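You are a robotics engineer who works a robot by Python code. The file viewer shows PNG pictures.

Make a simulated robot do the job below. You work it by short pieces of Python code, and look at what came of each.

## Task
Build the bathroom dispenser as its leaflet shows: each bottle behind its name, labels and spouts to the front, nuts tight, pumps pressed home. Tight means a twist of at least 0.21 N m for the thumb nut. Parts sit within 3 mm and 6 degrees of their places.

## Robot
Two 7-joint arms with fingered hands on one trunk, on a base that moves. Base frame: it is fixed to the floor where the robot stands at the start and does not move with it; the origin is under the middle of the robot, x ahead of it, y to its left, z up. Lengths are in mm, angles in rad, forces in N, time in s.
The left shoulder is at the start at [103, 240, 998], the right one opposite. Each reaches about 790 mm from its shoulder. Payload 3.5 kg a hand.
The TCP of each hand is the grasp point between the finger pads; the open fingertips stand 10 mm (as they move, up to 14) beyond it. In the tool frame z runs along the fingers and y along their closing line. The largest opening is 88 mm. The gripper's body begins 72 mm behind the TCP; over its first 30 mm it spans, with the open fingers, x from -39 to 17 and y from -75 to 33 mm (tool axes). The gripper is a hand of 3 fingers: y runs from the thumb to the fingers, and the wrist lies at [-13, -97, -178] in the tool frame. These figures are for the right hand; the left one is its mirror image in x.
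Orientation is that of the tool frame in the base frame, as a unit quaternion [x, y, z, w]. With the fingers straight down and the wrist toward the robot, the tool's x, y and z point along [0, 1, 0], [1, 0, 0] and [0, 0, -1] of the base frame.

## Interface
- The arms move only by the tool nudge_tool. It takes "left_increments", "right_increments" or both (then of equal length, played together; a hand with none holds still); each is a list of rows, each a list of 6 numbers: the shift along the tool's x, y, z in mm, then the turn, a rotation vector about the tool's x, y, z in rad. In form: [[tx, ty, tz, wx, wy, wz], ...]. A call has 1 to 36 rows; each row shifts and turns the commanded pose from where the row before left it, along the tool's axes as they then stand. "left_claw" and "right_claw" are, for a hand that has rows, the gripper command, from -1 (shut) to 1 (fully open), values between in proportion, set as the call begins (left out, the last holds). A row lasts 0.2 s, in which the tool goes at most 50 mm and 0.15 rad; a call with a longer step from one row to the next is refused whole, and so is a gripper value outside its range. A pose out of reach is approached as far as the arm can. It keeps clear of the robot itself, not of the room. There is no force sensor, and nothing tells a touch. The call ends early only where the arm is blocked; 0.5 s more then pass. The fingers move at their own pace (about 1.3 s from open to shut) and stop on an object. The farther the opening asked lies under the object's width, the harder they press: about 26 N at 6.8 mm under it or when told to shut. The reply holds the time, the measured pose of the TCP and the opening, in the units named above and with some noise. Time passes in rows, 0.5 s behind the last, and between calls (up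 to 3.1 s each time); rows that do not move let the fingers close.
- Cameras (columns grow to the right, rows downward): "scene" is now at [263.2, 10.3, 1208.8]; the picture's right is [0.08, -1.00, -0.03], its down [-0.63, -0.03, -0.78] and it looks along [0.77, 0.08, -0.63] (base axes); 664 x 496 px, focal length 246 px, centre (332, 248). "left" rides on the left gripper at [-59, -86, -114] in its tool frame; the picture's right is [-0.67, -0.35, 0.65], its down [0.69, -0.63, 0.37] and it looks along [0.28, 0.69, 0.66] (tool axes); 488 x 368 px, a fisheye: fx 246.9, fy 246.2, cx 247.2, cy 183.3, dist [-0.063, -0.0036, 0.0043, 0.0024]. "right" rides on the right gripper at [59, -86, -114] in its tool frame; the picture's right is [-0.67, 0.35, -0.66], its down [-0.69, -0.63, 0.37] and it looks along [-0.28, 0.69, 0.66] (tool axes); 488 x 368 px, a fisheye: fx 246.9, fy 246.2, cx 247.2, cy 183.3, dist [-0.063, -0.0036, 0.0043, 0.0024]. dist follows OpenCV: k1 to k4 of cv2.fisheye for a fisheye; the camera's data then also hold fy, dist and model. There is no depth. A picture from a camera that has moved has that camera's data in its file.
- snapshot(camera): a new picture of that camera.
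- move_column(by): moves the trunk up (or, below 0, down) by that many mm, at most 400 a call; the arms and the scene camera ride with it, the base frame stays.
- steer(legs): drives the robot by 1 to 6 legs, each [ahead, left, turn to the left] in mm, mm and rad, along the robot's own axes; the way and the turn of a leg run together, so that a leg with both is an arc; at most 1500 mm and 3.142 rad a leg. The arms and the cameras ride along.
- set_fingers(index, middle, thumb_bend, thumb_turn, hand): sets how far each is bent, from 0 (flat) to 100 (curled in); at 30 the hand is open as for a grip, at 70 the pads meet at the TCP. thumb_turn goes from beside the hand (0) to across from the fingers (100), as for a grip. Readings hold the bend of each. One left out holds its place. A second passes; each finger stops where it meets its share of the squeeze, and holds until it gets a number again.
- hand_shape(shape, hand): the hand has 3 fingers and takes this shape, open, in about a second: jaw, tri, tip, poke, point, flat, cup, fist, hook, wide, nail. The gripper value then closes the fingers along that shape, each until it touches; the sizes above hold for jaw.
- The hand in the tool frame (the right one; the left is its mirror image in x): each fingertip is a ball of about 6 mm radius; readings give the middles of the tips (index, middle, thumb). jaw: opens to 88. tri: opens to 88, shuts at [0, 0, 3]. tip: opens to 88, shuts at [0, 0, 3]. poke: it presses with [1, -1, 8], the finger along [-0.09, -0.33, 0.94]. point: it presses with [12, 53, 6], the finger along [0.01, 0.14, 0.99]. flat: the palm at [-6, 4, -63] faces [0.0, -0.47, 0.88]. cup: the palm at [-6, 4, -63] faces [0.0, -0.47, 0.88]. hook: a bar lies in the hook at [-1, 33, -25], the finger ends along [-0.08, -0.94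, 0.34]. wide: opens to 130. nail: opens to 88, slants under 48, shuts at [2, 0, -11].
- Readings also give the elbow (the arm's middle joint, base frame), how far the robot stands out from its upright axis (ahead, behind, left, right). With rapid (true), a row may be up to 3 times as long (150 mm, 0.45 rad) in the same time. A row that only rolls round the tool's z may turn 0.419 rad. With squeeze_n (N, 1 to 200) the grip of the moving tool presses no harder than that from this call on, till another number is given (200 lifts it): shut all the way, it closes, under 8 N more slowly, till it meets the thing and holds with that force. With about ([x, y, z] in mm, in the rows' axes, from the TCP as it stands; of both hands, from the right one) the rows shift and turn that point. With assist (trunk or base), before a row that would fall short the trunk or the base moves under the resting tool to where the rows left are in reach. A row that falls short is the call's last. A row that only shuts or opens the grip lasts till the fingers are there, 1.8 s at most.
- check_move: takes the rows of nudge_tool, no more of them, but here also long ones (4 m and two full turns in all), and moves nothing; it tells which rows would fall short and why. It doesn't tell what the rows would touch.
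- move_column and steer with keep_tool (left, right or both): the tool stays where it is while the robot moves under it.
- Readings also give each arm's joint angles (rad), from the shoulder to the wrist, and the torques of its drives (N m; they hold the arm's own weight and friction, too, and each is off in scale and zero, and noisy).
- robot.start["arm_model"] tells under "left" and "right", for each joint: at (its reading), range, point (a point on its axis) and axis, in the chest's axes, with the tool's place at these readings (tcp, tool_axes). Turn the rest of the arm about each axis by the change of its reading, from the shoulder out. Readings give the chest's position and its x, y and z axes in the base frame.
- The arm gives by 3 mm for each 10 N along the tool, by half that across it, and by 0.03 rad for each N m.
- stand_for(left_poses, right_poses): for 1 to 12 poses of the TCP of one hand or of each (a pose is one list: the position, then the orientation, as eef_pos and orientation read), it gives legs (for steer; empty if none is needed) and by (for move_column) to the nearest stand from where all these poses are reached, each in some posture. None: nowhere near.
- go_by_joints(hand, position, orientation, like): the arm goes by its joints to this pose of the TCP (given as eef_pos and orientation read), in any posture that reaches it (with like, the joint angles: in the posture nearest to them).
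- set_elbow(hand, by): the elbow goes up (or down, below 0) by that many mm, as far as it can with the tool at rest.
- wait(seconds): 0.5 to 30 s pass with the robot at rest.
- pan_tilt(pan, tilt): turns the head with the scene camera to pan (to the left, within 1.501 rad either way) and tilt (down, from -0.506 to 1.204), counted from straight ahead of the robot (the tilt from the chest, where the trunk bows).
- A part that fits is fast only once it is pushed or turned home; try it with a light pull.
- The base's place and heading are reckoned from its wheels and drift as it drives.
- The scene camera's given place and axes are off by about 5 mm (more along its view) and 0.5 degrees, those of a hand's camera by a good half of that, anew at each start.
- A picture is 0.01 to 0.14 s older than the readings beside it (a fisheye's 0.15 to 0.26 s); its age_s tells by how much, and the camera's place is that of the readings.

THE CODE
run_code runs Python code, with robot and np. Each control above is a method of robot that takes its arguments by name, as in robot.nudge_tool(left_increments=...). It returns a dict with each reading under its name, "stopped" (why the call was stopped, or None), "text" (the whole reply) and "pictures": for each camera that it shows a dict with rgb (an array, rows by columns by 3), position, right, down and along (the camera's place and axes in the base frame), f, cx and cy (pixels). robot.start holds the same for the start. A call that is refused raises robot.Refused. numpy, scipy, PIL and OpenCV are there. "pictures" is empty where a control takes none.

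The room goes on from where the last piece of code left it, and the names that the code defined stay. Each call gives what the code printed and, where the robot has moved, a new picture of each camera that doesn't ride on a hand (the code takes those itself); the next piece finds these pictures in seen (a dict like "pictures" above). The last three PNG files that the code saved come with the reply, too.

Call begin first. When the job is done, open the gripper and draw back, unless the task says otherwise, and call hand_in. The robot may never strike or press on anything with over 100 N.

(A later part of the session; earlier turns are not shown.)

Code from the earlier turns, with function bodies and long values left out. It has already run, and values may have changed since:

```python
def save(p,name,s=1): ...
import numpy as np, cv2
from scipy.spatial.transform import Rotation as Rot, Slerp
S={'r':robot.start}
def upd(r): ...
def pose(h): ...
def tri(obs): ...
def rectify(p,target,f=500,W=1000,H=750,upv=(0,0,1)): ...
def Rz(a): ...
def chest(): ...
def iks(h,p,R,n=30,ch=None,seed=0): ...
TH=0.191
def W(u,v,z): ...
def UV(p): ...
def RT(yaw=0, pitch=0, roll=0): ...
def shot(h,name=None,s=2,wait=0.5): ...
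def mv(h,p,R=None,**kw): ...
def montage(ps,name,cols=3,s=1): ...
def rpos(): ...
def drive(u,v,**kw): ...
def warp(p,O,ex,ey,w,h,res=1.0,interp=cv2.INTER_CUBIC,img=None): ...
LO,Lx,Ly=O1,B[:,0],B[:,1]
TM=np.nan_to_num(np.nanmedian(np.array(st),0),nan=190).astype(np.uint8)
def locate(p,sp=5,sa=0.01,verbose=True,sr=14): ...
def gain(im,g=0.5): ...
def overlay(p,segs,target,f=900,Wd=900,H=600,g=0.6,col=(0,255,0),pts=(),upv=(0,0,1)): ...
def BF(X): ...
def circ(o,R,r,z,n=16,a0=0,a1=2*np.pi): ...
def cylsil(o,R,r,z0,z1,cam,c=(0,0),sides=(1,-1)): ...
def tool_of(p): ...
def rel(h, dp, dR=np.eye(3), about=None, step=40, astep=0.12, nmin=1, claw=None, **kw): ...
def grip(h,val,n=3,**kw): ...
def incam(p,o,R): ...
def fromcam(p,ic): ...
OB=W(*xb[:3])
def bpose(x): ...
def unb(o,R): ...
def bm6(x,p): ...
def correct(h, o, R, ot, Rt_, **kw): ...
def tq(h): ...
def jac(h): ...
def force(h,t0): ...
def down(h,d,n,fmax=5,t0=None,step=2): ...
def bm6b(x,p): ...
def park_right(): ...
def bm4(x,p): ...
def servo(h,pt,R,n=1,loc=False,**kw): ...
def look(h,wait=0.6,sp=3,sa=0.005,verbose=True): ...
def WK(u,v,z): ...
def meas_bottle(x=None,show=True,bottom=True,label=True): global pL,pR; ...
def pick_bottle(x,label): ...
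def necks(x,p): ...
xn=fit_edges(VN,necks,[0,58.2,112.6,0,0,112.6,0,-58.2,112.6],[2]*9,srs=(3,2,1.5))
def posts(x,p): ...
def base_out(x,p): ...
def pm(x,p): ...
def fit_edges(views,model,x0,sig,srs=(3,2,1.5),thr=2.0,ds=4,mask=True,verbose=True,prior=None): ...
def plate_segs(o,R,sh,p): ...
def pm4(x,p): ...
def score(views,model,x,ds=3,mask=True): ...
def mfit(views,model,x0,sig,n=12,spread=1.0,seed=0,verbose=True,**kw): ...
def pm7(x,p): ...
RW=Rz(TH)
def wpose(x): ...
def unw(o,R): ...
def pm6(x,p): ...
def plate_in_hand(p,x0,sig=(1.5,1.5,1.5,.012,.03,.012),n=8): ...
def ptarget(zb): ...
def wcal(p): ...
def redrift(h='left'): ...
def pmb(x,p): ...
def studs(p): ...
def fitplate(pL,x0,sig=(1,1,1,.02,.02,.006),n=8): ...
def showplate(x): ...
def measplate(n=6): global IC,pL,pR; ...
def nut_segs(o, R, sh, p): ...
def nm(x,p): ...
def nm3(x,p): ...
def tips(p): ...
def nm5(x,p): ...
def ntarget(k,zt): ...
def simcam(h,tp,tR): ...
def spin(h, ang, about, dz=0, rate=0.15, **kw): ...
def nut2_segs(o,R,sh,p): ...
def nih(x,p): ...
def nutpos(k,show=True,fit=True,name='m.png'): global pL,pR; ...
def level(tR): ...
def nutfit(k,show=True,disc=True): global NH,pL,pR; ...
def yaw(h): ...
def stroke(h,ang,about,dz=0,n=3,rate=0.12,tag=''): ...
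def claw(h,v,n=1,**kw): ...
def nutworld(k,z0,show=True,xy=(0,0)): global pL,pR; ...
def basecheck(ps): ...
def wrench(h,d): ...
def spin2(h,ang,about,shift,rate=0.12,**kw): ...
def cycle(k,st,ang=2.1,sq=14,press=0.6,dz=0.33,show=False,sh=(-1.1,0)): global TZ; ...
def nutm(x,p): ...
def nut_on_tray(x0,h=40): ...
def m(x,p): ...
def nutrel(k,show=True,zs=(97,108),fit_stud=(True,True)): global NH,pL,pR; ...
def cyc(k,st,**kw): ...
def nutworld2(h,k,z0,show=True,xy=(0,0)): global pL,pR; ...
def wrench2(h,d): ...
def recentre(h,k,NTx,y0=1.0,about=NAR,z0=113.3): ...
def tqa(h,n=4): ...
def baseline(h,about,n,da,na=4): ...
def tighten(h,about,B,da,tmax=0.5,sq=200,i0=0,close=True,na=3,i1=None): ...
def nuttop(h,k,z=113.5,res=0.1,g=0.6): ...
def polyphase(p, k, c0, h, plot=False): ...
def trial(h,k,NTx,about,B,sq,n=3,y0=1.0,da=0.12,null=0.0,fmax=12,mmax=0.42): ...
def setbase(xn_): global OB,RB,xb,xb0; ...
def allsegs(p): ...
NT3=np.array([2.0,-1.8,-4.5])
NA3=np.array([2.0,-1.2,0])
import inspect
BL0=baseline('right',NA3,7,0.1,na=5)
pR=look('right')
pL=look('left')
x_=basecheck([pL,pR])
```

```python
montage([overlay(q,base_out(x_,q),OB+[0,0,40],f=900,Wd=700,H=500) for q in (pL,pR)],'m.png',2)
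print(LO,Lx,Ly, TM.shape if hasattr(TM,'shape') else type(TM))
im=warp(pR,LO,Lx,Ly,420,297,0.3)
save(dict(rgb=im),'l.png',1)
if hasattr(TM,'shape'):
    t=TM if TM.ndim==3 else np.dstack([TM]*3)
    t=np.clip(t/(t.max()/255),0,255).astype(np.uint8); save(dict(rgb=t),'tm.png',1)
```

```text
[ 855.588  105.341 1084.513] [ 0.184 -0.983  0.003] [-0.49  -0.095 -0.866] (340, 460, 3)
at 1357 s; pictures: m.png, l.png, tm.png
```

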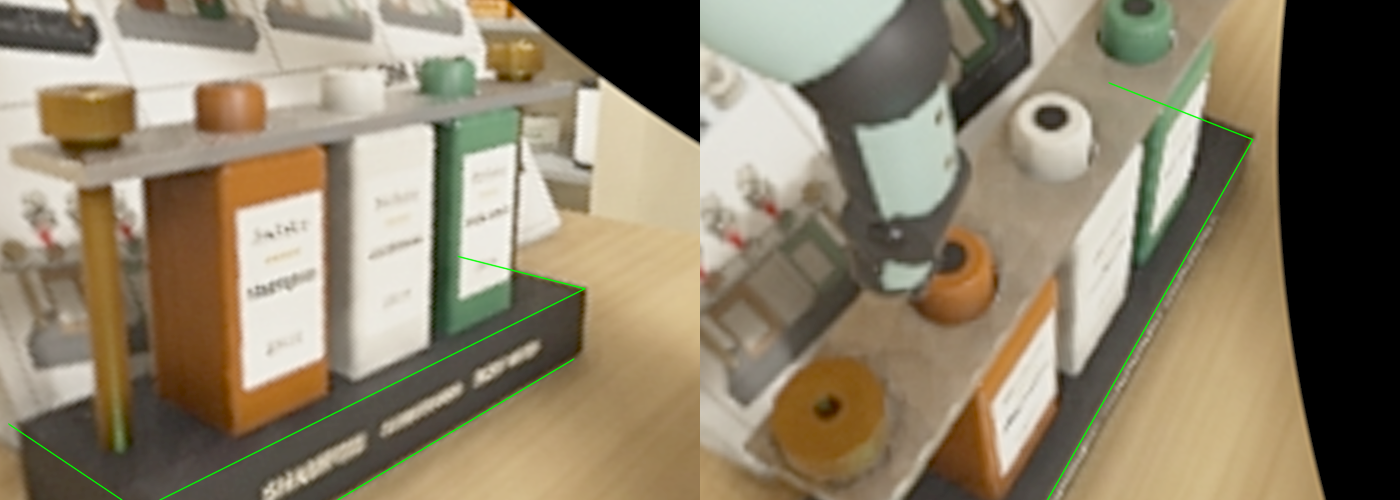

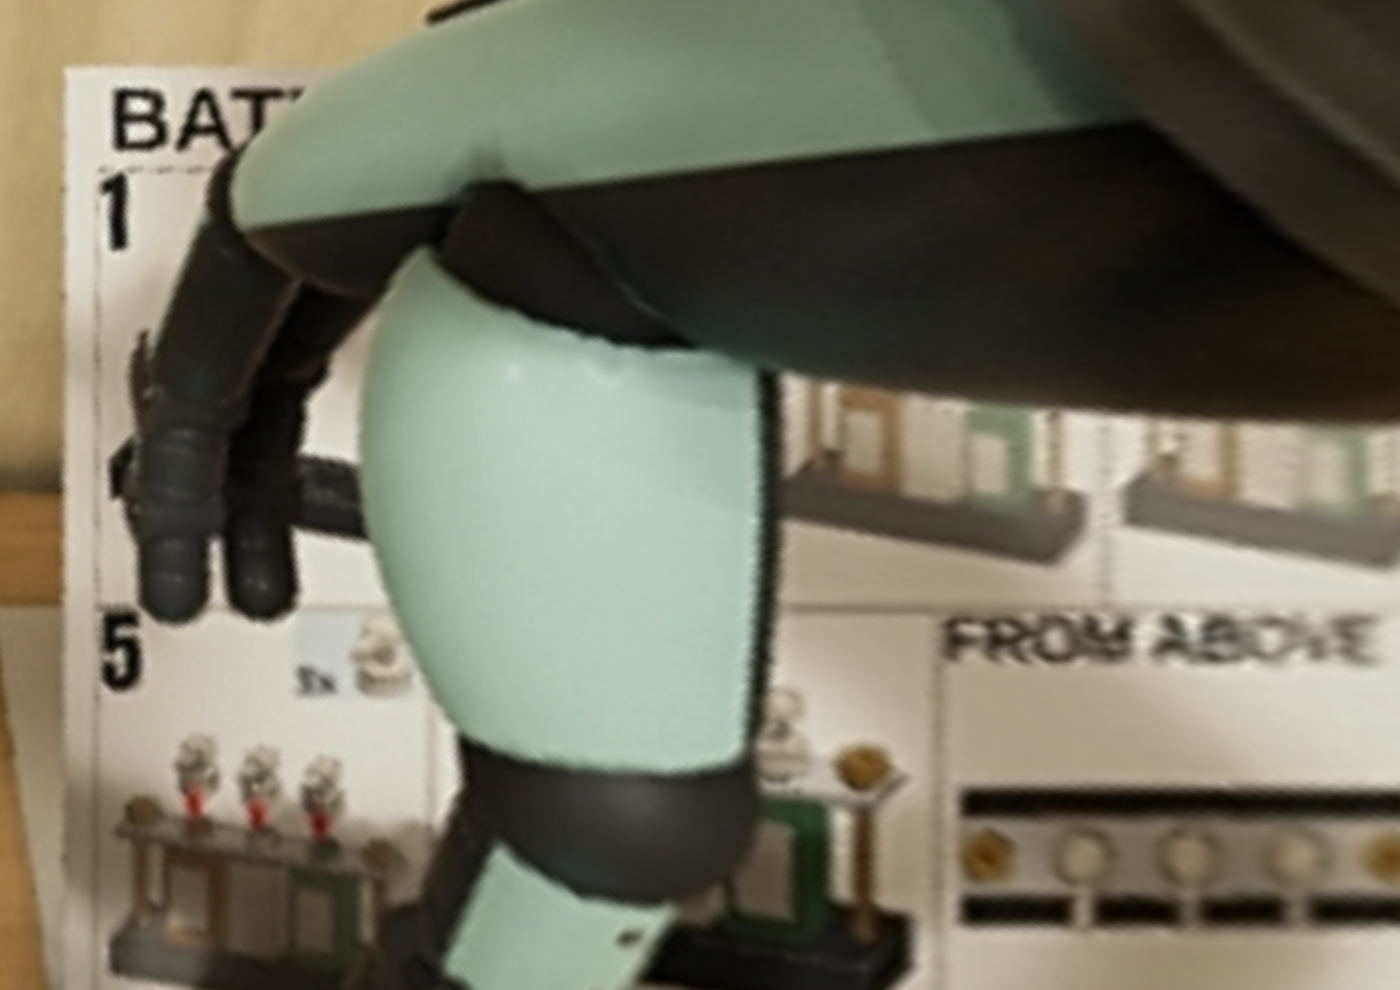

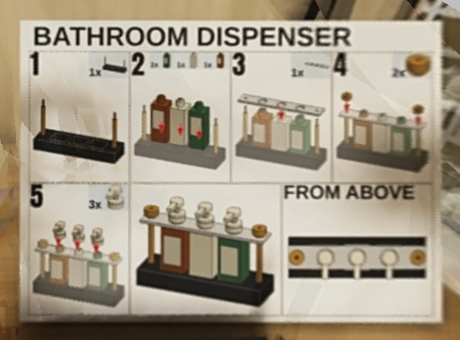

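```python
mv('left',WK(530,120,960),RT(-0.3,0.2),quiet=True)
VQ=[]
for (u,v,z,y,pt) in [(640,260,920,0.0,0.2),(660,330,910,-0.6,0.35),(690,400,910,-0.2,0.2),(560,420,910,-0.3,0.1)]:
    try:
        mv('left',WK(u,v,z),RT(y,pt),quiet=True)
    except Exception as e:
        print('skip',e); continue
    p=look('left'); VQ.append(p); print(UV(p['position']))
montage(VQ,'m.png',2,1.5)
```

```text
locate failed 0
[ 526.596  200.361 1013.438]
loc left 346 n 27 med px 0.08 dpos(uv) [ 0.023  0.961 -0.33 ] drot(uv) mrad [ 1.989 -0.05   2.998]
[525.363 352.538 987.37 ]
locate failed 0
[ 568.704  363.89  1007.33 ]
locate failed 0
[ 445.747  394.222 1015.893]
at 1366 s; pictures: scene, m.png
```

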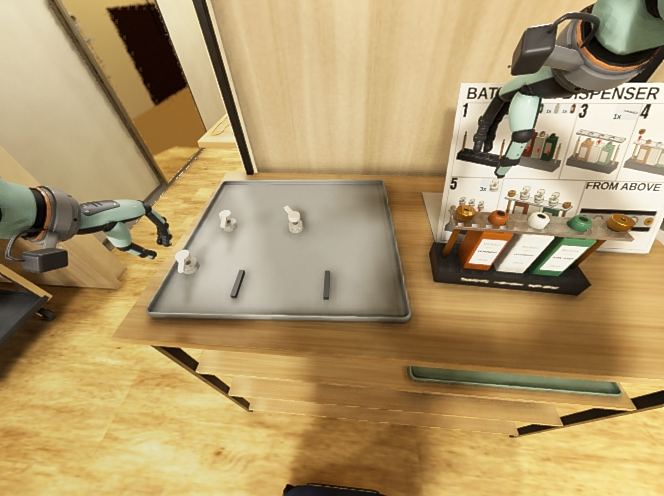

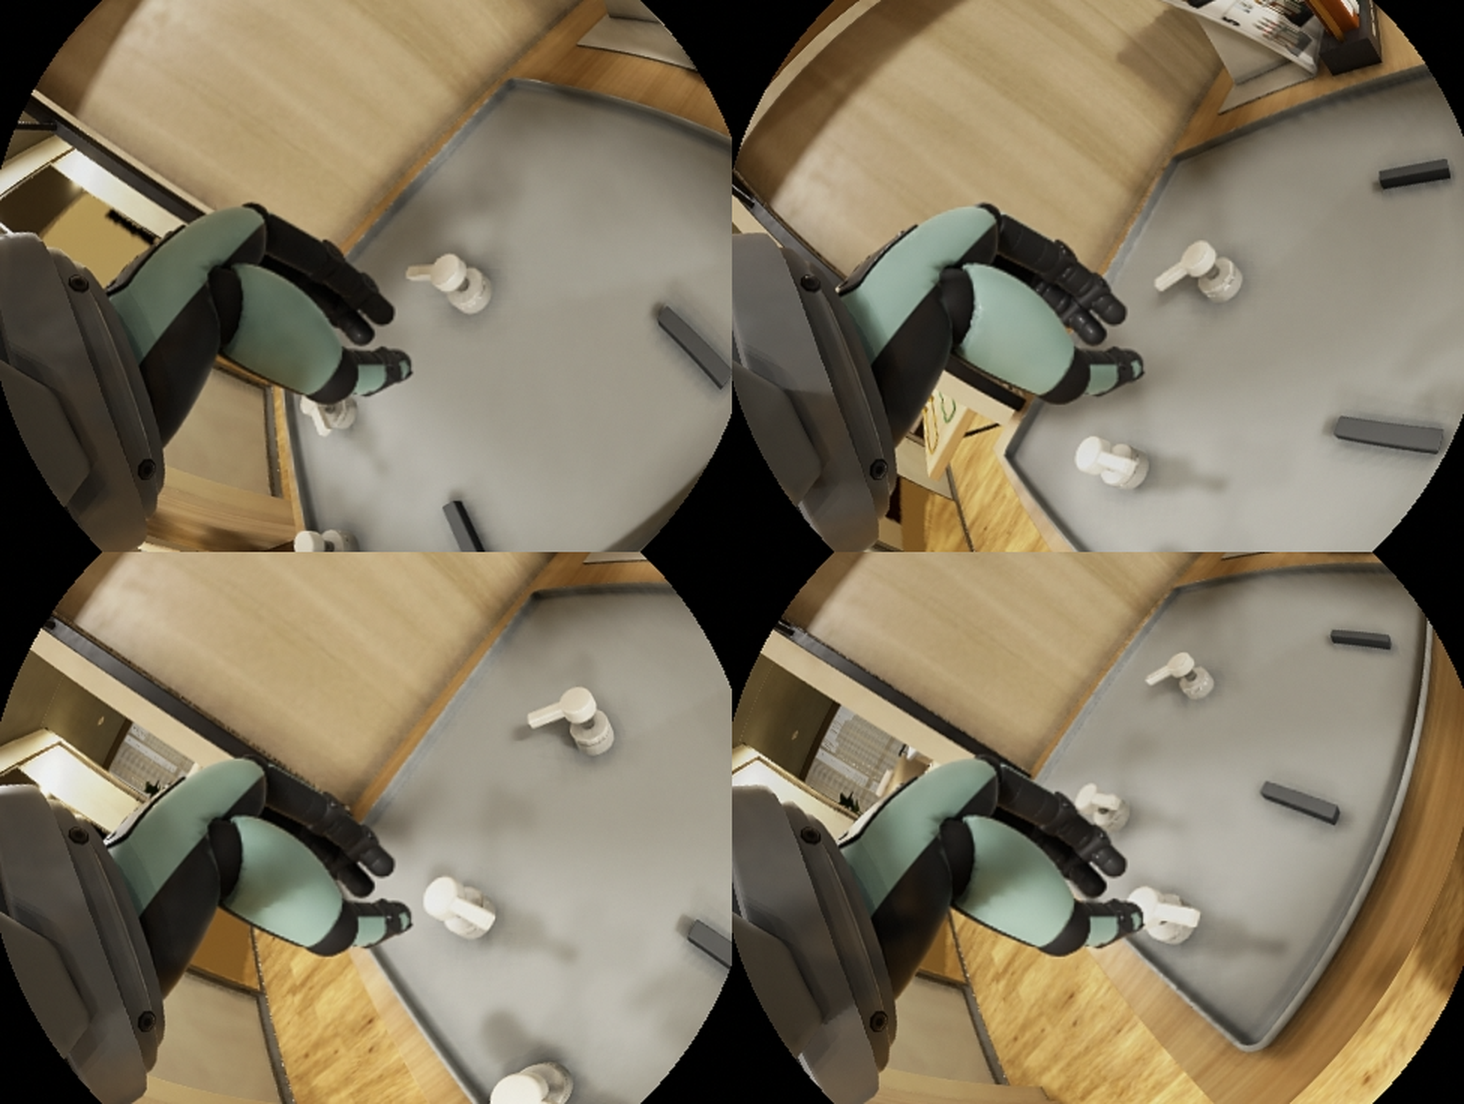

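```python
PU=[(570,415),(708,388),(718,235)]
ims=[]
for p,k in [(VQ[0],2),(VQ[1],2),(VQ[2],2),(VQ[1],1),(VQ[2],1),(VQ[3],0)]:
    v=rectify(p,W(*PU[k],828),1300,480,480); ims.append(gain(v['rgb'],1.4))
montage(ims,'m.png',3)
```

```text
at 1366 s; pictures: m.png
```

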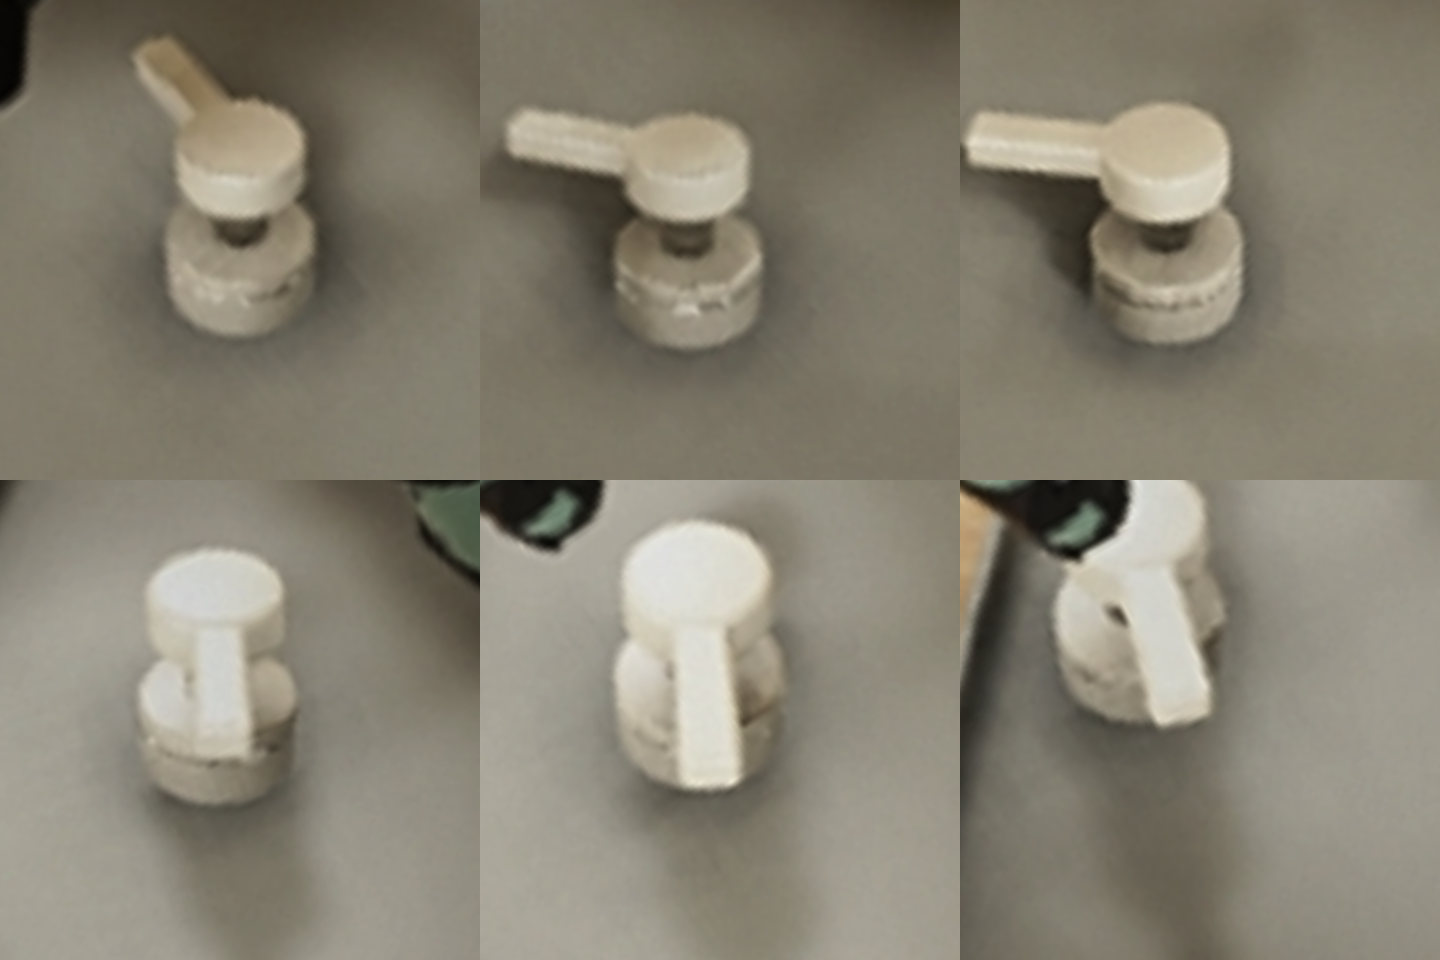

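```python
def pumpsegs(o,R,sh,cam,spout=True,collar=True):
    rc,hc,rh,z0,z1,L,w,s0,s1=sh
    d=R.T@(cam-o); a=np.arctan2(d[1],d[0]); out=[]
    dang=lambda t: abs((t+np.pi)%(2*np.pi)-np.pi)
    def arc(r,z,a0,a1,skip=0.0):
        n=max(2,int(abs(a1-a0)/0.25)); sg=circ(o,R,r,z,n,a0,a1); ts=np.linspace(a0,a1,n+1); ts=(ts[1:]+ts[:-1])/2
        return [s for s,t in zip(sg,ts) if not (skip and dang(t-PSK['a'])<skip)]
    if collar:
        out+=circ(o,R,rc,0,10,a-1.3,a+1.3)+cylsil(o,R,rc,1.5,hc-1.5,cam)
    out+=circ(o,R,rh,z1,10,a+np.pi-1.3,a+np.pi+1.3)+cylsil(o,R,rh,z0+1.5,z1-1.5,cam)+circ(o,R,rh,z0,10,a-1.2,a+1.2)
    if spout:
        P=lambda x,y,z:o+R@np.array([x,y,z]); sg=1 if d[1]>0 else -1
        out+=[(P(rh+2,-sg*w/2,s1),P(L-1,-sg*w/2,s1))]
        zz=s0 if abs(d[1])>w/2 else s1
        out+=[(P(rh+4,sg*w/2,zz),P(L-1,sg*w/2,zz))]
        ze=s0 if d[0]>L else s1
        out+=[(P(L,-w/2+1,ze),P(L,w/2-1,ze))]
    return out
PSK={'a':0}
def pm(x,p,sh): return pumpsegs(W(*x[:3]),Rz(TH+x[3]),sh,np.array(p['position']))
for p in VQ: p['mask']=np.ones((368,488))
# hand triangulation first
def rp(p,k,x,y): 
    v=rectify(p,W(*PU[k],828),1300,480,480); return (v,x,y)
for nm,obs in [('headtop',[rp(VQ[0],2,241,139),rp(VQ[1],2,207,147),rp(VQ[2],2,205,141)]),('tip',[rp(VQ[0],2,150,45),rp(VQ[1],2,35,122),rp(VQ[2],2,14,126)]),('stembot',[rp(VQ[0],2,240,232),rp(VQ[1],2,208,242),rp(VQ[2],2,206,240)])]:
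    X,e=tri(obs); print(nm,UV(X),e)
X,e=tri([rp(VQ[1],1,216,103),rp(VQ[2],1,216,87)]);print(UV(X),e)
```

```text
headtop [727.65  236.447 847.331] [0.342 0.94  1.175]
tip [757.197 262.205 846.643] [0.367 1.091 1.356]
stembot [727.459 236.728 822.077] [0.627 0.678 0.44 ]
[727.907 396.145 844.684] [0.418 0.418]
at 1366 s; pictures: none, as the robot has not moved
```

```python
sh0=np.array([14.5,17,12,32,43,39.5,8,36,42])
def m(x,p): return pm(x[:4],p,x[4:])
x0=np.r_[727.6,236.5,804.5,0.72,sh0]
xp=mfit(VQ[:3],m,x0,[1.5,1.5,1.5,.05,1,1,1,1.5,1.5,1.5,1,1.5,1.5],n=10,ds=2,srs=(2.5,2,1.5))
montage([overlay(q,m(xp,q),W(xp[0],xp[1],828),f=1500,Wd=480,H=480,g=1.3) for q in VQ[:3]],'m.png',3)
```

```text
score 0.381 [728.213 236.921 805.107   0.701  15.984  17.     13.004  31.495  41.629  39.247   8.863  34.15   41.426]
  score 0.382 [728.21  236.924 805.11    0.702  15.984  17.     13.004  31.494  41.611  39.235   8.849  34.163  41.441]
  score 0.382 [728.209 236.924 805.111   0.702  15.984  17.     13.004  31.494  41.612  39.233   8.847  34.162  41.442]
at 1366 s; pictures: m.png
```

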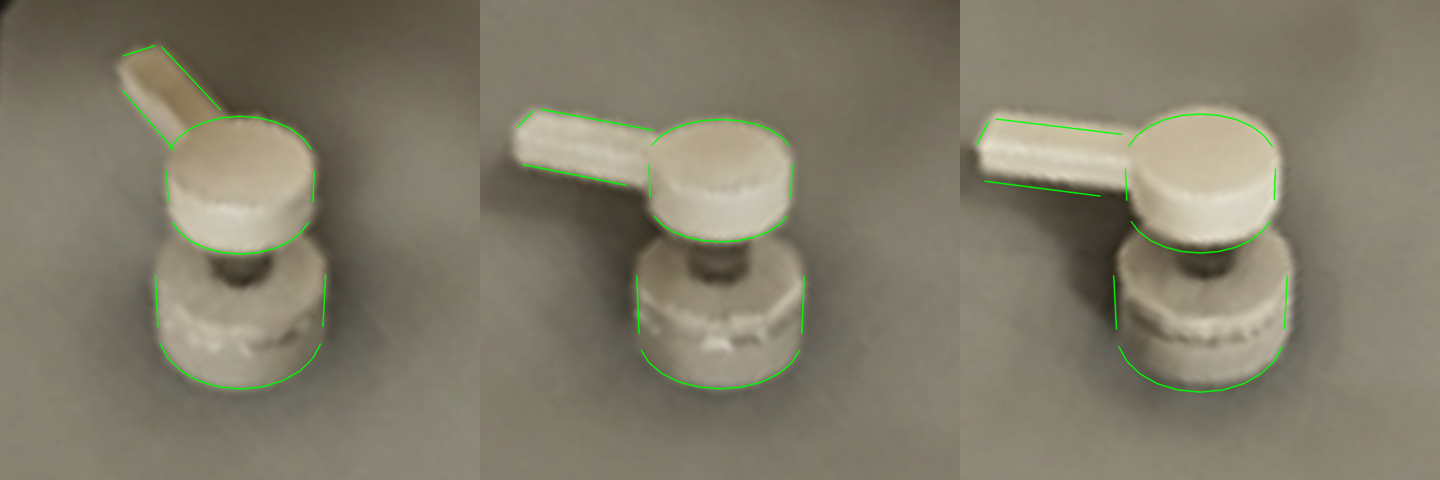

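```python
PS=np.array([16,17,13,31.5,42,39.5,8.8,34.3,41.5])
def m(x,p): return pm(np.r_[x[:2],805,x[2]],p,PS)
xp2=mfit([VQ[1],VQ[2]],m,[728,396,np.pi+0.2],[2,2,.1],n=10,ds=2,srs=(2.5,2,1.5))
xp1=mfit([VQ[3]],m,[585,425,np.pi+0.2],[5,5,.15],n=30,ds=2,srs=(2.5,2,1.5))
print(np.degrees(xp2[2]),np.degrees(xp1[2]))
montage([overlay(q,m(x,q),W(x[0],x[1],828),f=1300,Wd=480,H=480,g=1.3) for q,x in [(VQ[1],xp2),(VQ[2],xp2),(VQ[3],xp1)]],'m.png',3)
for yw in (-1.0,-1.2,-1.4,-1.6):
  for (u,v) in [(728,396),(585,425),(728,237)]:
    o=iks('left',W(u,v,845),RT(yw,0),n=8)
    print(yw,u,v,[(round(a,2),q.round(2)) for a,q,e in o[:1]])
```

```text
score 0.490 [724.12  395.118   3.366]
  score 0.491 [724.151 395.104   3.365]
  score 0.616 [724.143 395.076   3.307]
  score 0.728 [588.226 425.886   3.464]
  score 0.744 [585.431 425.389   3.504]
  score 0.748 [585.481 425.461   3.501]
192.86825378076813 198.44947356921486
-1.0 728 396 [(np.float64(0.67), array([ 1.27,  0.97, -0.36,  1.15, -2.19,  1.75,  1.87]))]
-1.0 585 425 [(np.float64(0.7), array([ 0.7 ,  1.14,  0.08,  1.81, -2.14,  1.84,  2.06]))]
-1.0 728 237 [(np.float64(0.67), array([ 1.42,  0.82, -0.64,  1.32, -2.17,  1.54,  2.33]))]
-1.2 728 396 [(np.float64(0.73), array([ 1.35,  0.95, -0.43,  1.  , -2.13,  1.86,  1.57]))]
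-1.2 585 425 [(np.float64(0.79), array([ 0.77,  1.15,  0.01,  1.72, -2.08,  1.92,  1.81]))]
-1.2 728 237 [(np.float64(0.73), array([ 1.44,  0.77, -0.6 ,  1.2 , -2.13,  1.65,  2.02]))]
-1.4 728 396 [(np.float64(0.79), array([ 1.46,  0.93, -0.57,  0.83, -2.07,  1.97,  1.27]))]
-1.4 585 425 [(np.float64(0.85), array([ 0.85,  1.18, -0.08,  1.63, -2.01,  1.99,  1.57]))]
-1.4 728 237 [(np.float64(0.75), array([ 1.49,  0.72, -0.6 ,  1.05, -2.11,  1.78,  1.71]))]
-1.6 728 396 [(np.float64(0.56), array([ 1.6 ,  0.88, -0.75,  0.59, -2.04,  2.11,  0.91]))]
-1.6 585 425 [(np.float64(0.77), array([ 0.94,  1.19, -0.2 ,  1.55, -1.98,  2.09,  1.32]))]
-1.6 728 237 [(np.float64(0.79), array([ 1.57,  0.68, -0.66,  0.88, -2.07,  1.9 ,  1.4 ]))]
at 1366 s; pictures: m.png
```

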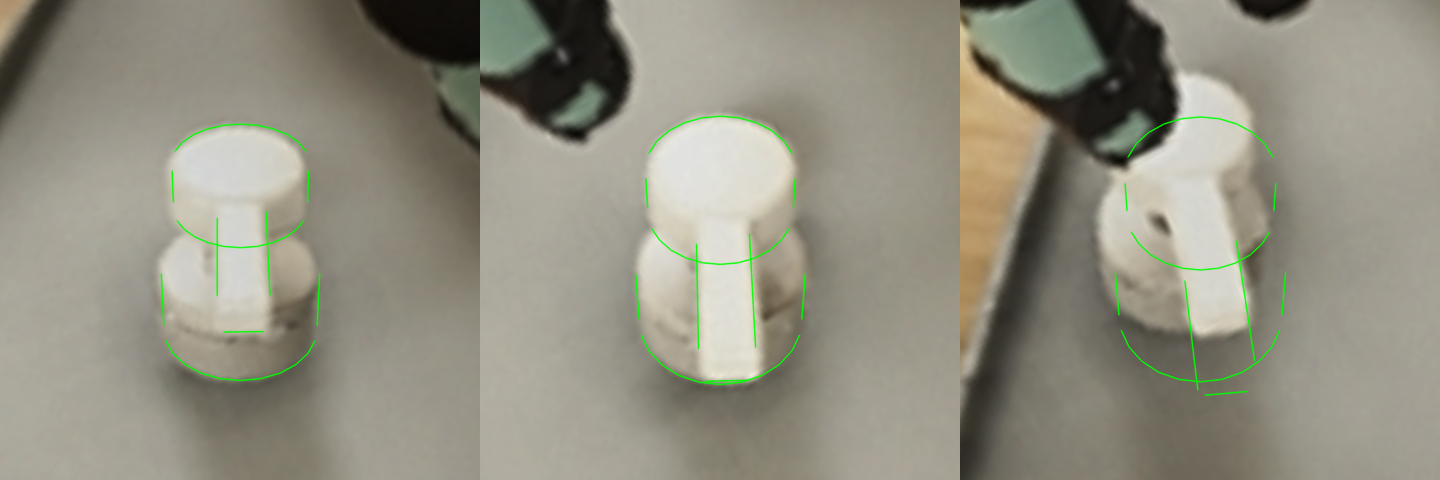

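```python
SREL=4.294
HT=np.array([2.5,-2.0,-2.5])   # head top centre in tool
def pregrasp(x,dz,srel=SREL):
    R=RT(x[2]-srel,0); return WK(x[0],x[1],805+42+dz)-R@HT,R
mv('left',WK(600,420,930),RT(-0.6,0),quiet=True,claw=0.05)
p_,R_=pregrasp(xp2,35); mv('left',p_,R_)
def dmask(p,thr=75):
    im=p['rgb'].astype(int); bad=(im.max(2)<thr)|((im[...,1]-im[...,0])>10)
    bad=cv2.morphologyEx(bad.astype(np.uint8),cv2.MORPH_OPEN,np.ones((3,3),np.uint8))
    return 1-cv2.dilate(bad,np.ones((7,7),np.uint8)).astype(float)
def traypump(x0,sig=(2,2,.06),n=10,show=True):
    p=wcal(shot('left')); p['mask']=dmask(p)
    def m(x,p): return pm(np.r_[x[:2],805,x[2]],p,PS)
    x=mfit([p],m,x0,sig,n=n,ds=2,srs=(3,2,1.5)); tp,tR=tool_of(p); o=W(x[0],x[1],847)
    print('pump',x[:2],np.degrees(x[2]),'head top in tool',tR.T@(o-tp),'tilt',UV(tR[:,2])[:2],'srel',(x[2]-yaw('left'))%(2*np.pi))
    if show: montage([overlay(p,m(x,p),W(x[0],x[1],835),f=f_,Wd=600,H=600,g=1.2,pts=tips(p)) for f_ in (500,1200)],'m.png',2)
    return x,p,o,tp,tR
x,p,o,tp,tR=traypump(xp2)
```

```text
left t 1368.4 pos [638.1 522.6 880.7] q [0.915, 0.404, -0.001, -0.004] gap 44.0 stopped None
  score 0.409 [723.893 394.47    3.375]
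  score 0.409 [723.895 394.47    3.375]
  score 0.409 [723.895 394.47    3.375]
pump [723.893 394.47 ] 193.36287305943355 head top in tool [ 2.906 -3.628 34.144] tilt [0.    0.009] srel 4.3050225783515765
at 1369 s; pictures: scene, m.png
```

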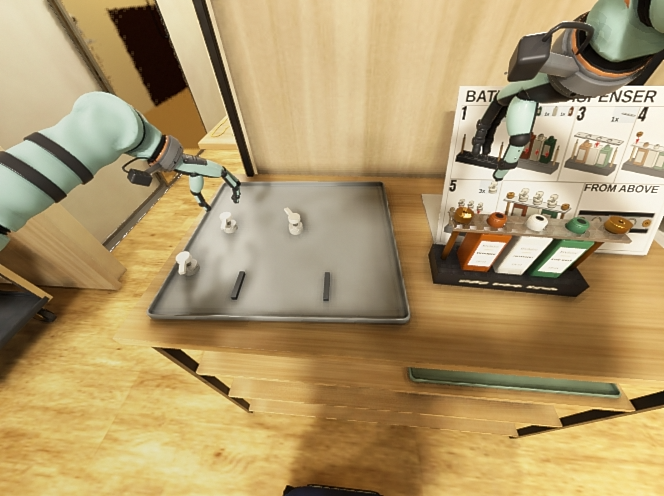

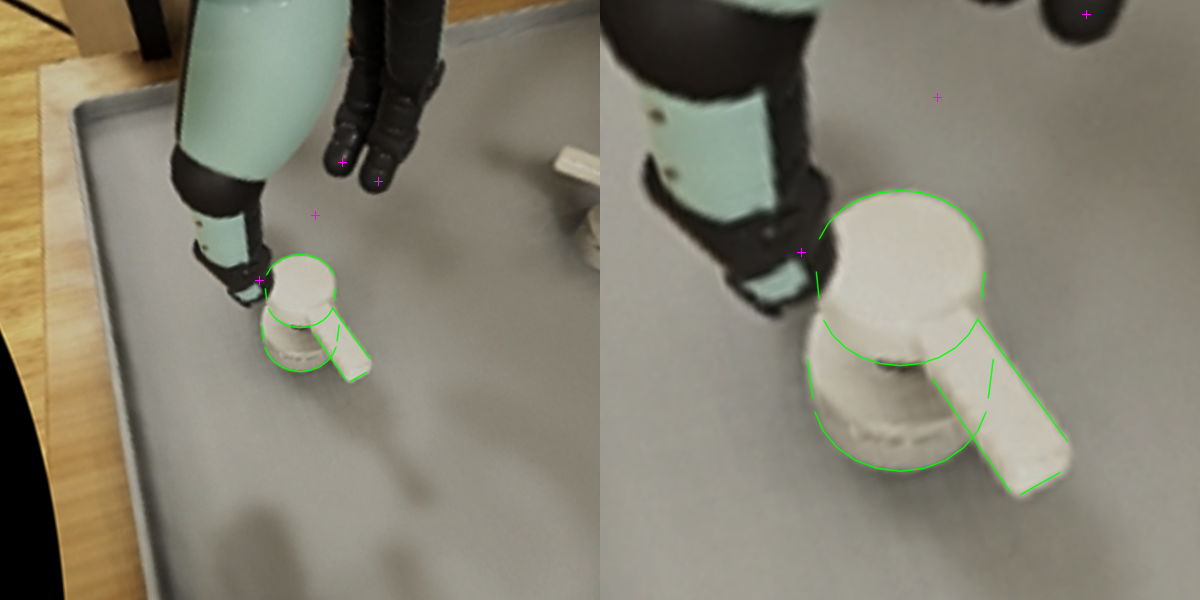

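```python
e=o-(tp+tR@HT); rel('left',[e[0],e[1],e[2]+14],level(tR),step=8)
x,p,o,tp,tR=traypump(x,sig=(1,1,.03),n=4,show=False)
e=o-(tp+tR@HT); rel('left',e,step=5)
x,p,o,tp,tR=traypump(x,sig=(1,1,.03),n=4)
```

```text
score 0.450 [723.401 395.395   3.366]
  score 0.450 [723.401 395.395   3.366]
  score 0.450 [723.401 395.395   3.366]
pump [723.401 395.395] 192.83602683878033 head top in tool [ 2.271 -1.182 11.052] tilt [0.002 0.   ] srel 4.293204920221783
  score 0.479 [723.548 395.058   3.367]
  score 0.479 [723.548 395.058   3.367]
  score 0.479 [723.548 395.058   3.367]
pump [723.548 395.058] 192.93003770719062 head top in tool [ 2.722 -1.556 -2.631] tilt [0.002 0.   ] srel 4.294845719408201
at 1372 s; pictures: scene, m.png
```

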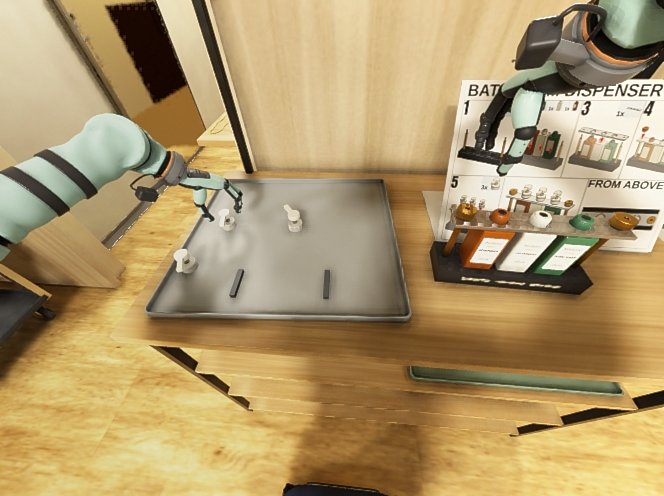

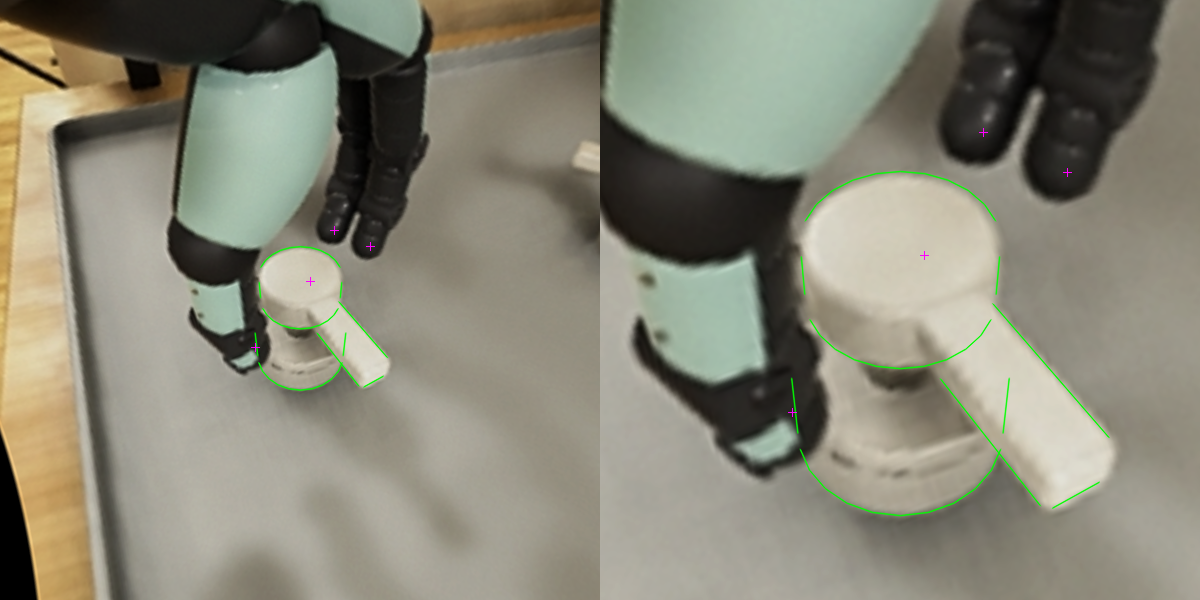

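```python
def pfr(x,o0,R0):
    # x: shift of head top (3, in pump axes), rotation (3) about the head centre
    R=R0@Rot.from_rotvec(x[3:6]).as_matrix(); c=o0+R0@np.array([0,0,37.])+R0@x[:3]; return c-R@np.array([0,0,37.]),R
def fitpump(views,o0,R0,sig=(1,1,1,.04,.04,.04),n=6,show=True,**kw):
    def m(x,p): return pumpsegs(*pfr(x,o0,R0),PS,np.array(p['position']))
    x=mfit(views,m,np.zeros(6),sig,n=n,ds=2,srs=(3,2,1.5),**kw); o,R=pfr(x,o0,R0)
    if show: montage([overlay(q,m(x,q),o+R@[0,0,20.],f=1200 if q['cam']!='scene' else 3000,Wd=600,H=600,g=1.2) for q in views],'m.png',2)
    return o,R
def pinfo(o,R):
    Ru=RW.T@R; print('pump bottom',UV(o),'tilt deg',np.degrees(Ru[:2,2]).round(1),'spout deg %.1f'%(np.degrees(np.arctan2(Ru[1,0],Ru[0,0]))%360))
t0=tqa('left',3)
grip('left',-1,4,squeeze_n=12); print(force('left',t0))
p=wcal(shot('left')); p['mask']=dmask(p)
oP,RP=fitpump([p],W(x[0],x[1],805),Rz(TH+x[2])); pinfo(oP,RP)
tp,tR=tool_of(p); print(tR.T@(oP+RP@[0,0,42.]-tp))
```

```text
gap 17.0 [64.0, 63.0, 60.0, 100.0] [[-4.7, 13.9, 2.9], [9.7, 14.2, 4.1], [-0.7, -18.3, 2.5]] None
[-0.263  0.031  0.654]
  score 0.366 [ 0.462 -0.913 -0.374 -0.001  0.     0.062]
  score 0.368 [ 0.463 -0.899 -0.377 -0.001  0.     0.062]
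  score 0.369 [ 0.462 -0.914 -0.373 -0.001  0.     0.062]
pump bottom [722.897 395.893 804.626] tilt deg [-0.  -0.1] spout deg 196.5
[ 2.709 -2.629 -2.051]
at 1375 s; pictures: scene, m.png
```

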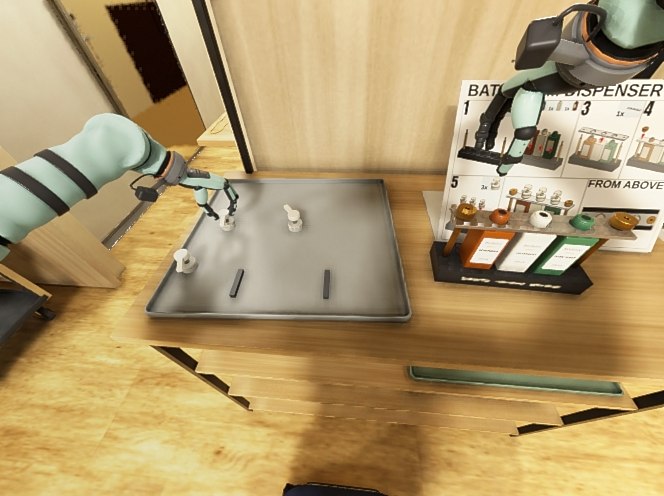

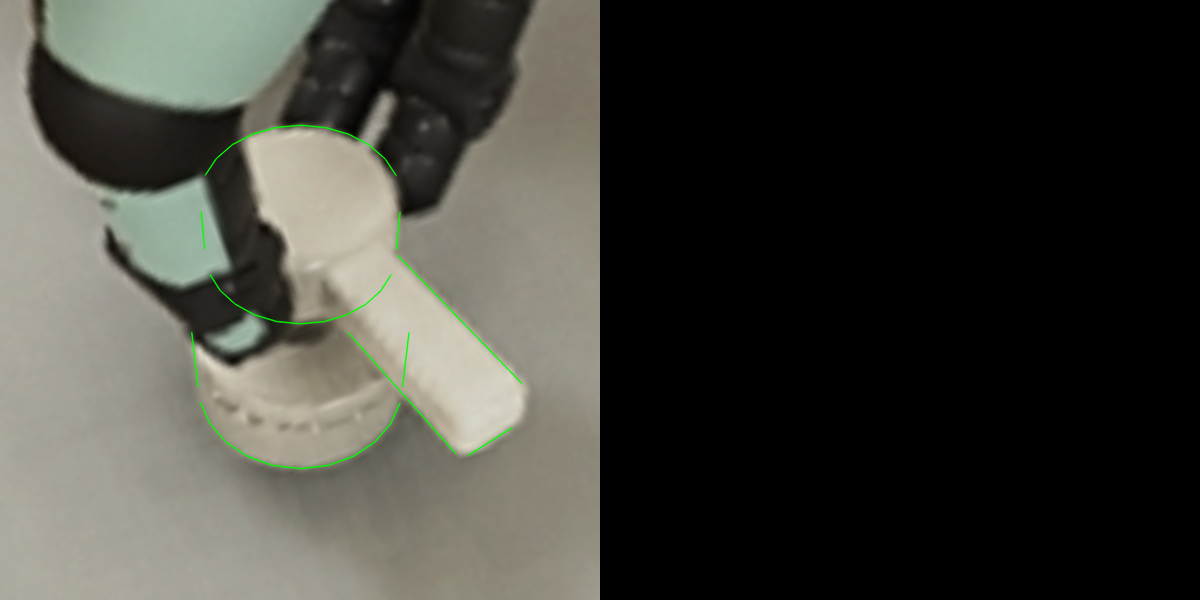

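```python
def tohand(o,R,p):
    tp,tR=tool_of(p); return tR.T@(o-tp),tR.T@R
def fromhand(ih,p):
    tp,tR=tool_of(p); return tp+tR@ih[0],tR@ih[1]
IH=tohand(oP,RP,p); print(IH[0])
rel('left',[0,0,16],step=4); rel('left',[0,0,40],step=12)
p=wcal(shot('left')); p['mask']=dmask(p)
oP,RP=fitpump([p],*fromhand(IH,p)); pinfo(oP,RP); IH=tohand(oP,RP,p); print(IH[0],S['r']['left_fingertips'])
```

```text
[ 2.654 -2.713 39.948]
  score 0.362 [-0.363 -0.655  0.085  0.021 -0.054 -0.017]
  score 0.363 [-0.363 -0.66   0.089  0.021 -0.054 -0.017]
  score 0.363 [-0.351 -0.664  0.108  0.021 -0.054 -0.017]
pump bottom [721.533 395.989 861.095] tilt deg [2.7 1.9] spout deg 195.6
[ 1.088 -3.18  39.799] [[-5.0, 11.6, 2.7], [10.2, 13.4, 4.0], [-0.7, -17.7, 2.3]]
at 1378 s; pictures: scene, m.png
```

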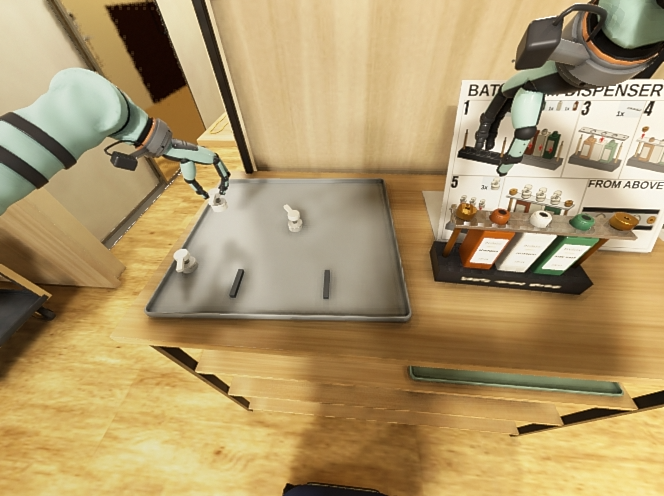

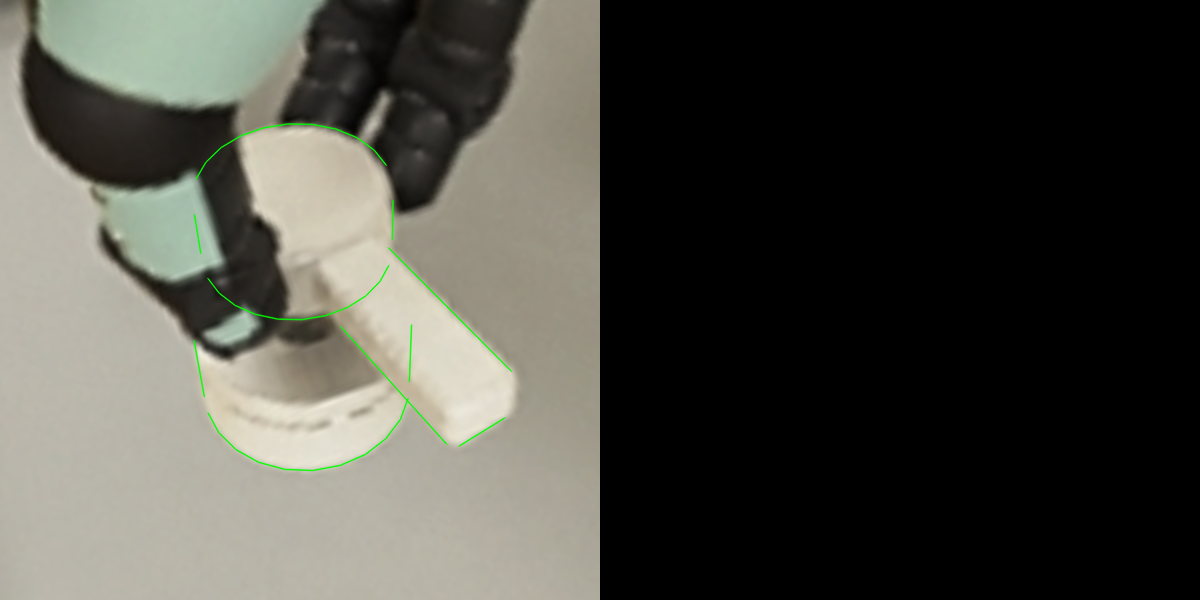

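```python
u,v,_=rpos()
mv('left',W(u+540,v+200,1045),RT(-1.15,0),step=25,astep=0.08)
upd(robot.hand_shape(shape='jaw',hand='right')); claw('right',-0.7,2,squeeze_n=14)
park_right()
for rv in (-270,-300,-330,-360):
    ch=chest()
    for (uu,vv) in [(631,-123),(628,-182),(625,-240)]:
        o=iks('left',W(uu+u-55,vv-rv+v,985),RT(-1.2,0),n=6)
        print(rv,vv,[(round(a,2),q.round(2)) for a,q,e in o[:1]])
p=wcal(shot('left')); p['mask']=dmask(p)
oP,RP=fitpump([p],*fromhand(IH,p)); pinfo(oP,RP); IH=tohand(oP,RP,p); print(IH[0],S['r']['left_fingertips'],S['r']['left_joint angles'])
```

```text
left t 1380.1 pos [ 525.9  406.5 1042.1] q [0.952, 0.305, 0.002, 0.001] gap 17.9 stopped None
R [1.595, 1.094, -0.379, 2.299, 2.187, -2.11, 1.597]
-270 -123 [(np.float64(0.71), array([ 1.56,  1.04, -0.55,  1.61, -2.01,  1.85,  2.29]))]
-270 -182 [(np.float64(0.55), array([ 1.67,  0.96, -0.69,  1.62, -1.98,  1.74,  2.45]))]
-270 -240 [(np.float64(0.31), array([ 1.58,  0.58, -0.37,  1.58, -2.55,  2.15,  2.31]))]
-300 -123 [(np.float64(0.81), array([ 1.5 ,  1.07, -0.46,  1.6 , -2.04,  1.92,  2.19]))]
-300 -182 [(np.float64(0.63), array([ 1.61,  1.  , -0.61,  1.63, -2.  ,  1.8 ,  2.37]))]
-300 -240 [(np.float64(0.31), array([ 1.54,  0.63, -0.33,  1.61, -2.55,  2.19,  2.25]))]
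-330 -123 [(np.float64(0.79), array([ 1.45,  1.09, -0.39,  1.58, -2.07,  2.  ,  2.1 ]))]
-330 -182 [(np.float64(0.71), array([ 1.55,  1.04, -0.54,  1.63, -2.  ,  1.85,  2.29]))]
-330 -240 [(np.float64(0.55), array([ 1.66,  0.97, -0.68,  1.64, -1.98,  1.74,  2.46]))]
-360 -123 [(np.float64(0.76), array([ 1.4 ,  1.11, -0.31,  1.55, -2.11,  2.07,  1.99]))]
-360 -182 [(np.float64(0.8), array([ 1.49,  1.07, -0.46,  1.62, -2.03,  1.92,  2.2 ]))]
-360 -240 [(np.float64(0.62), array([ 1.6 ,  1.01, -0.6 ,  1.65, -1.99,  1.8 ,  2.38]))]
  score 0.401 [-0.379 -0.113  0.053 -0.001  0.033  0.006]
  score 0.402 [-0.359 -0.138  0.102 -0.001  0.033  0.006]
  score 0.409 [-0.377 -0.117  0.062 -0.001  0.033  0.006]
pump bottom [ 591.791  300.871 1003.38 ] tilt deg [0.8 1. ] spout deg 183.4
[ 2.644 -2.731 39.818] [[-5.0, 11.1, 3.5], [10.3, 13.3, 2.4], [0.2, -18.8, 1.9]] [1.871, 1.419, -0.932, 1.702, 2.58, -1.642, 0.187]
at 1385 s; pictures: scene, m.png
```

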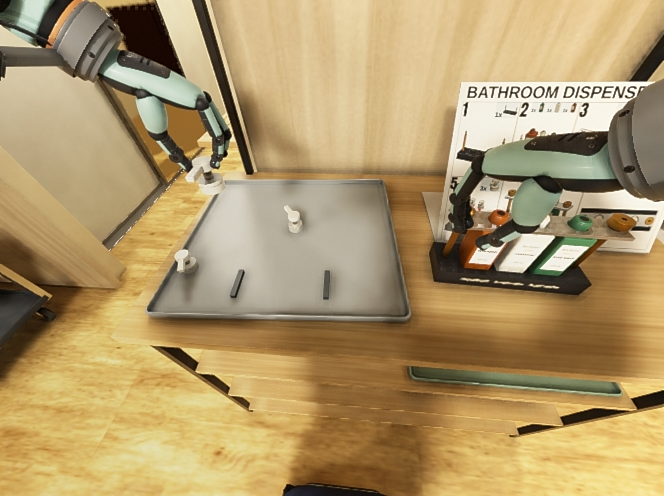

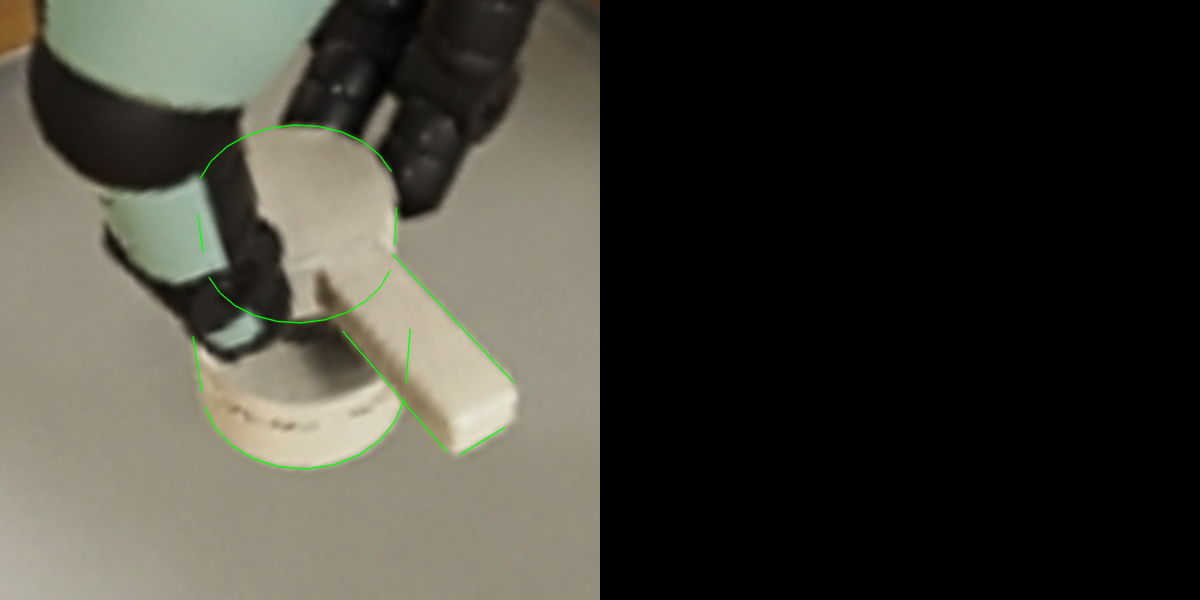

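```python
drive(58,-350)
q=redrift('right'); q=redrift('left')
pL=look('left'); pR=look('right'); pL['mask']=dmask(pL)
oP,RP=fitpump([pL],*fromhand(IH,pL),show=False); pinfo(oP,RP); IH=tohand(oP,RP,pL); print(IH[0])
print(xn, UV(pose('left')[0]),UV(pose('right')[0]))
montage([pL,pR],'m.png',2,1.4)
```

```text
robot [  60.601 -343.45     0.002] None
loc right 355 n 143 med px 0.05 dpos(uv) [-1.191 -5.322 -1.241] drot(uv) mrad [-0.873 -1.614  0.514]
drift [-3.654 -6.894 -0.676] -0.0005469646097169684
loc left 356 n 85 med px 0.06 dpos(uv) [ 1.251 -0.331  2.131] drot(uv) mrad [0.716 1.971 1.48 ]
drift [-2.196 -7.284  1.456] 0.0009333983043792026
loc left 357 n 84 med px 0.06 dpos(uv) [-0.133 -0.021 -0.034] drot(uv) mrad [0.675 1.846 0.121]
loc right 358 n 142 med px 0.06 dpos(uv) [-1.717  0.377 -2.085] drot(uv) mrad [-0.79  -1.448 -1.227]
  score 0.467 [-0.415 -0.5    0.412  0.003 -0.005 -0.045]
  score 0.468 [-0.471 -0.476  0.388  0.003 -0.006 -0.047]
  score 0.468 [-0.474 -0.478  0.378  0.003 -0.006 -0.046]
pump bottom [ 595.344 -145.435 1004.289] tilt deg [1.3 1.3] spout deg 181.1
[ 3.018 -3.002 39.418]
[  0.166  59.152 109.994  -0.008  -0.219 110.094  -1.124 -58.13  110.277] [ 597.392 -142.603 1044.5  ] [ 511.934 -457.098 1021.1  ]
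at 1391 s; pictures: scene, m.png
```

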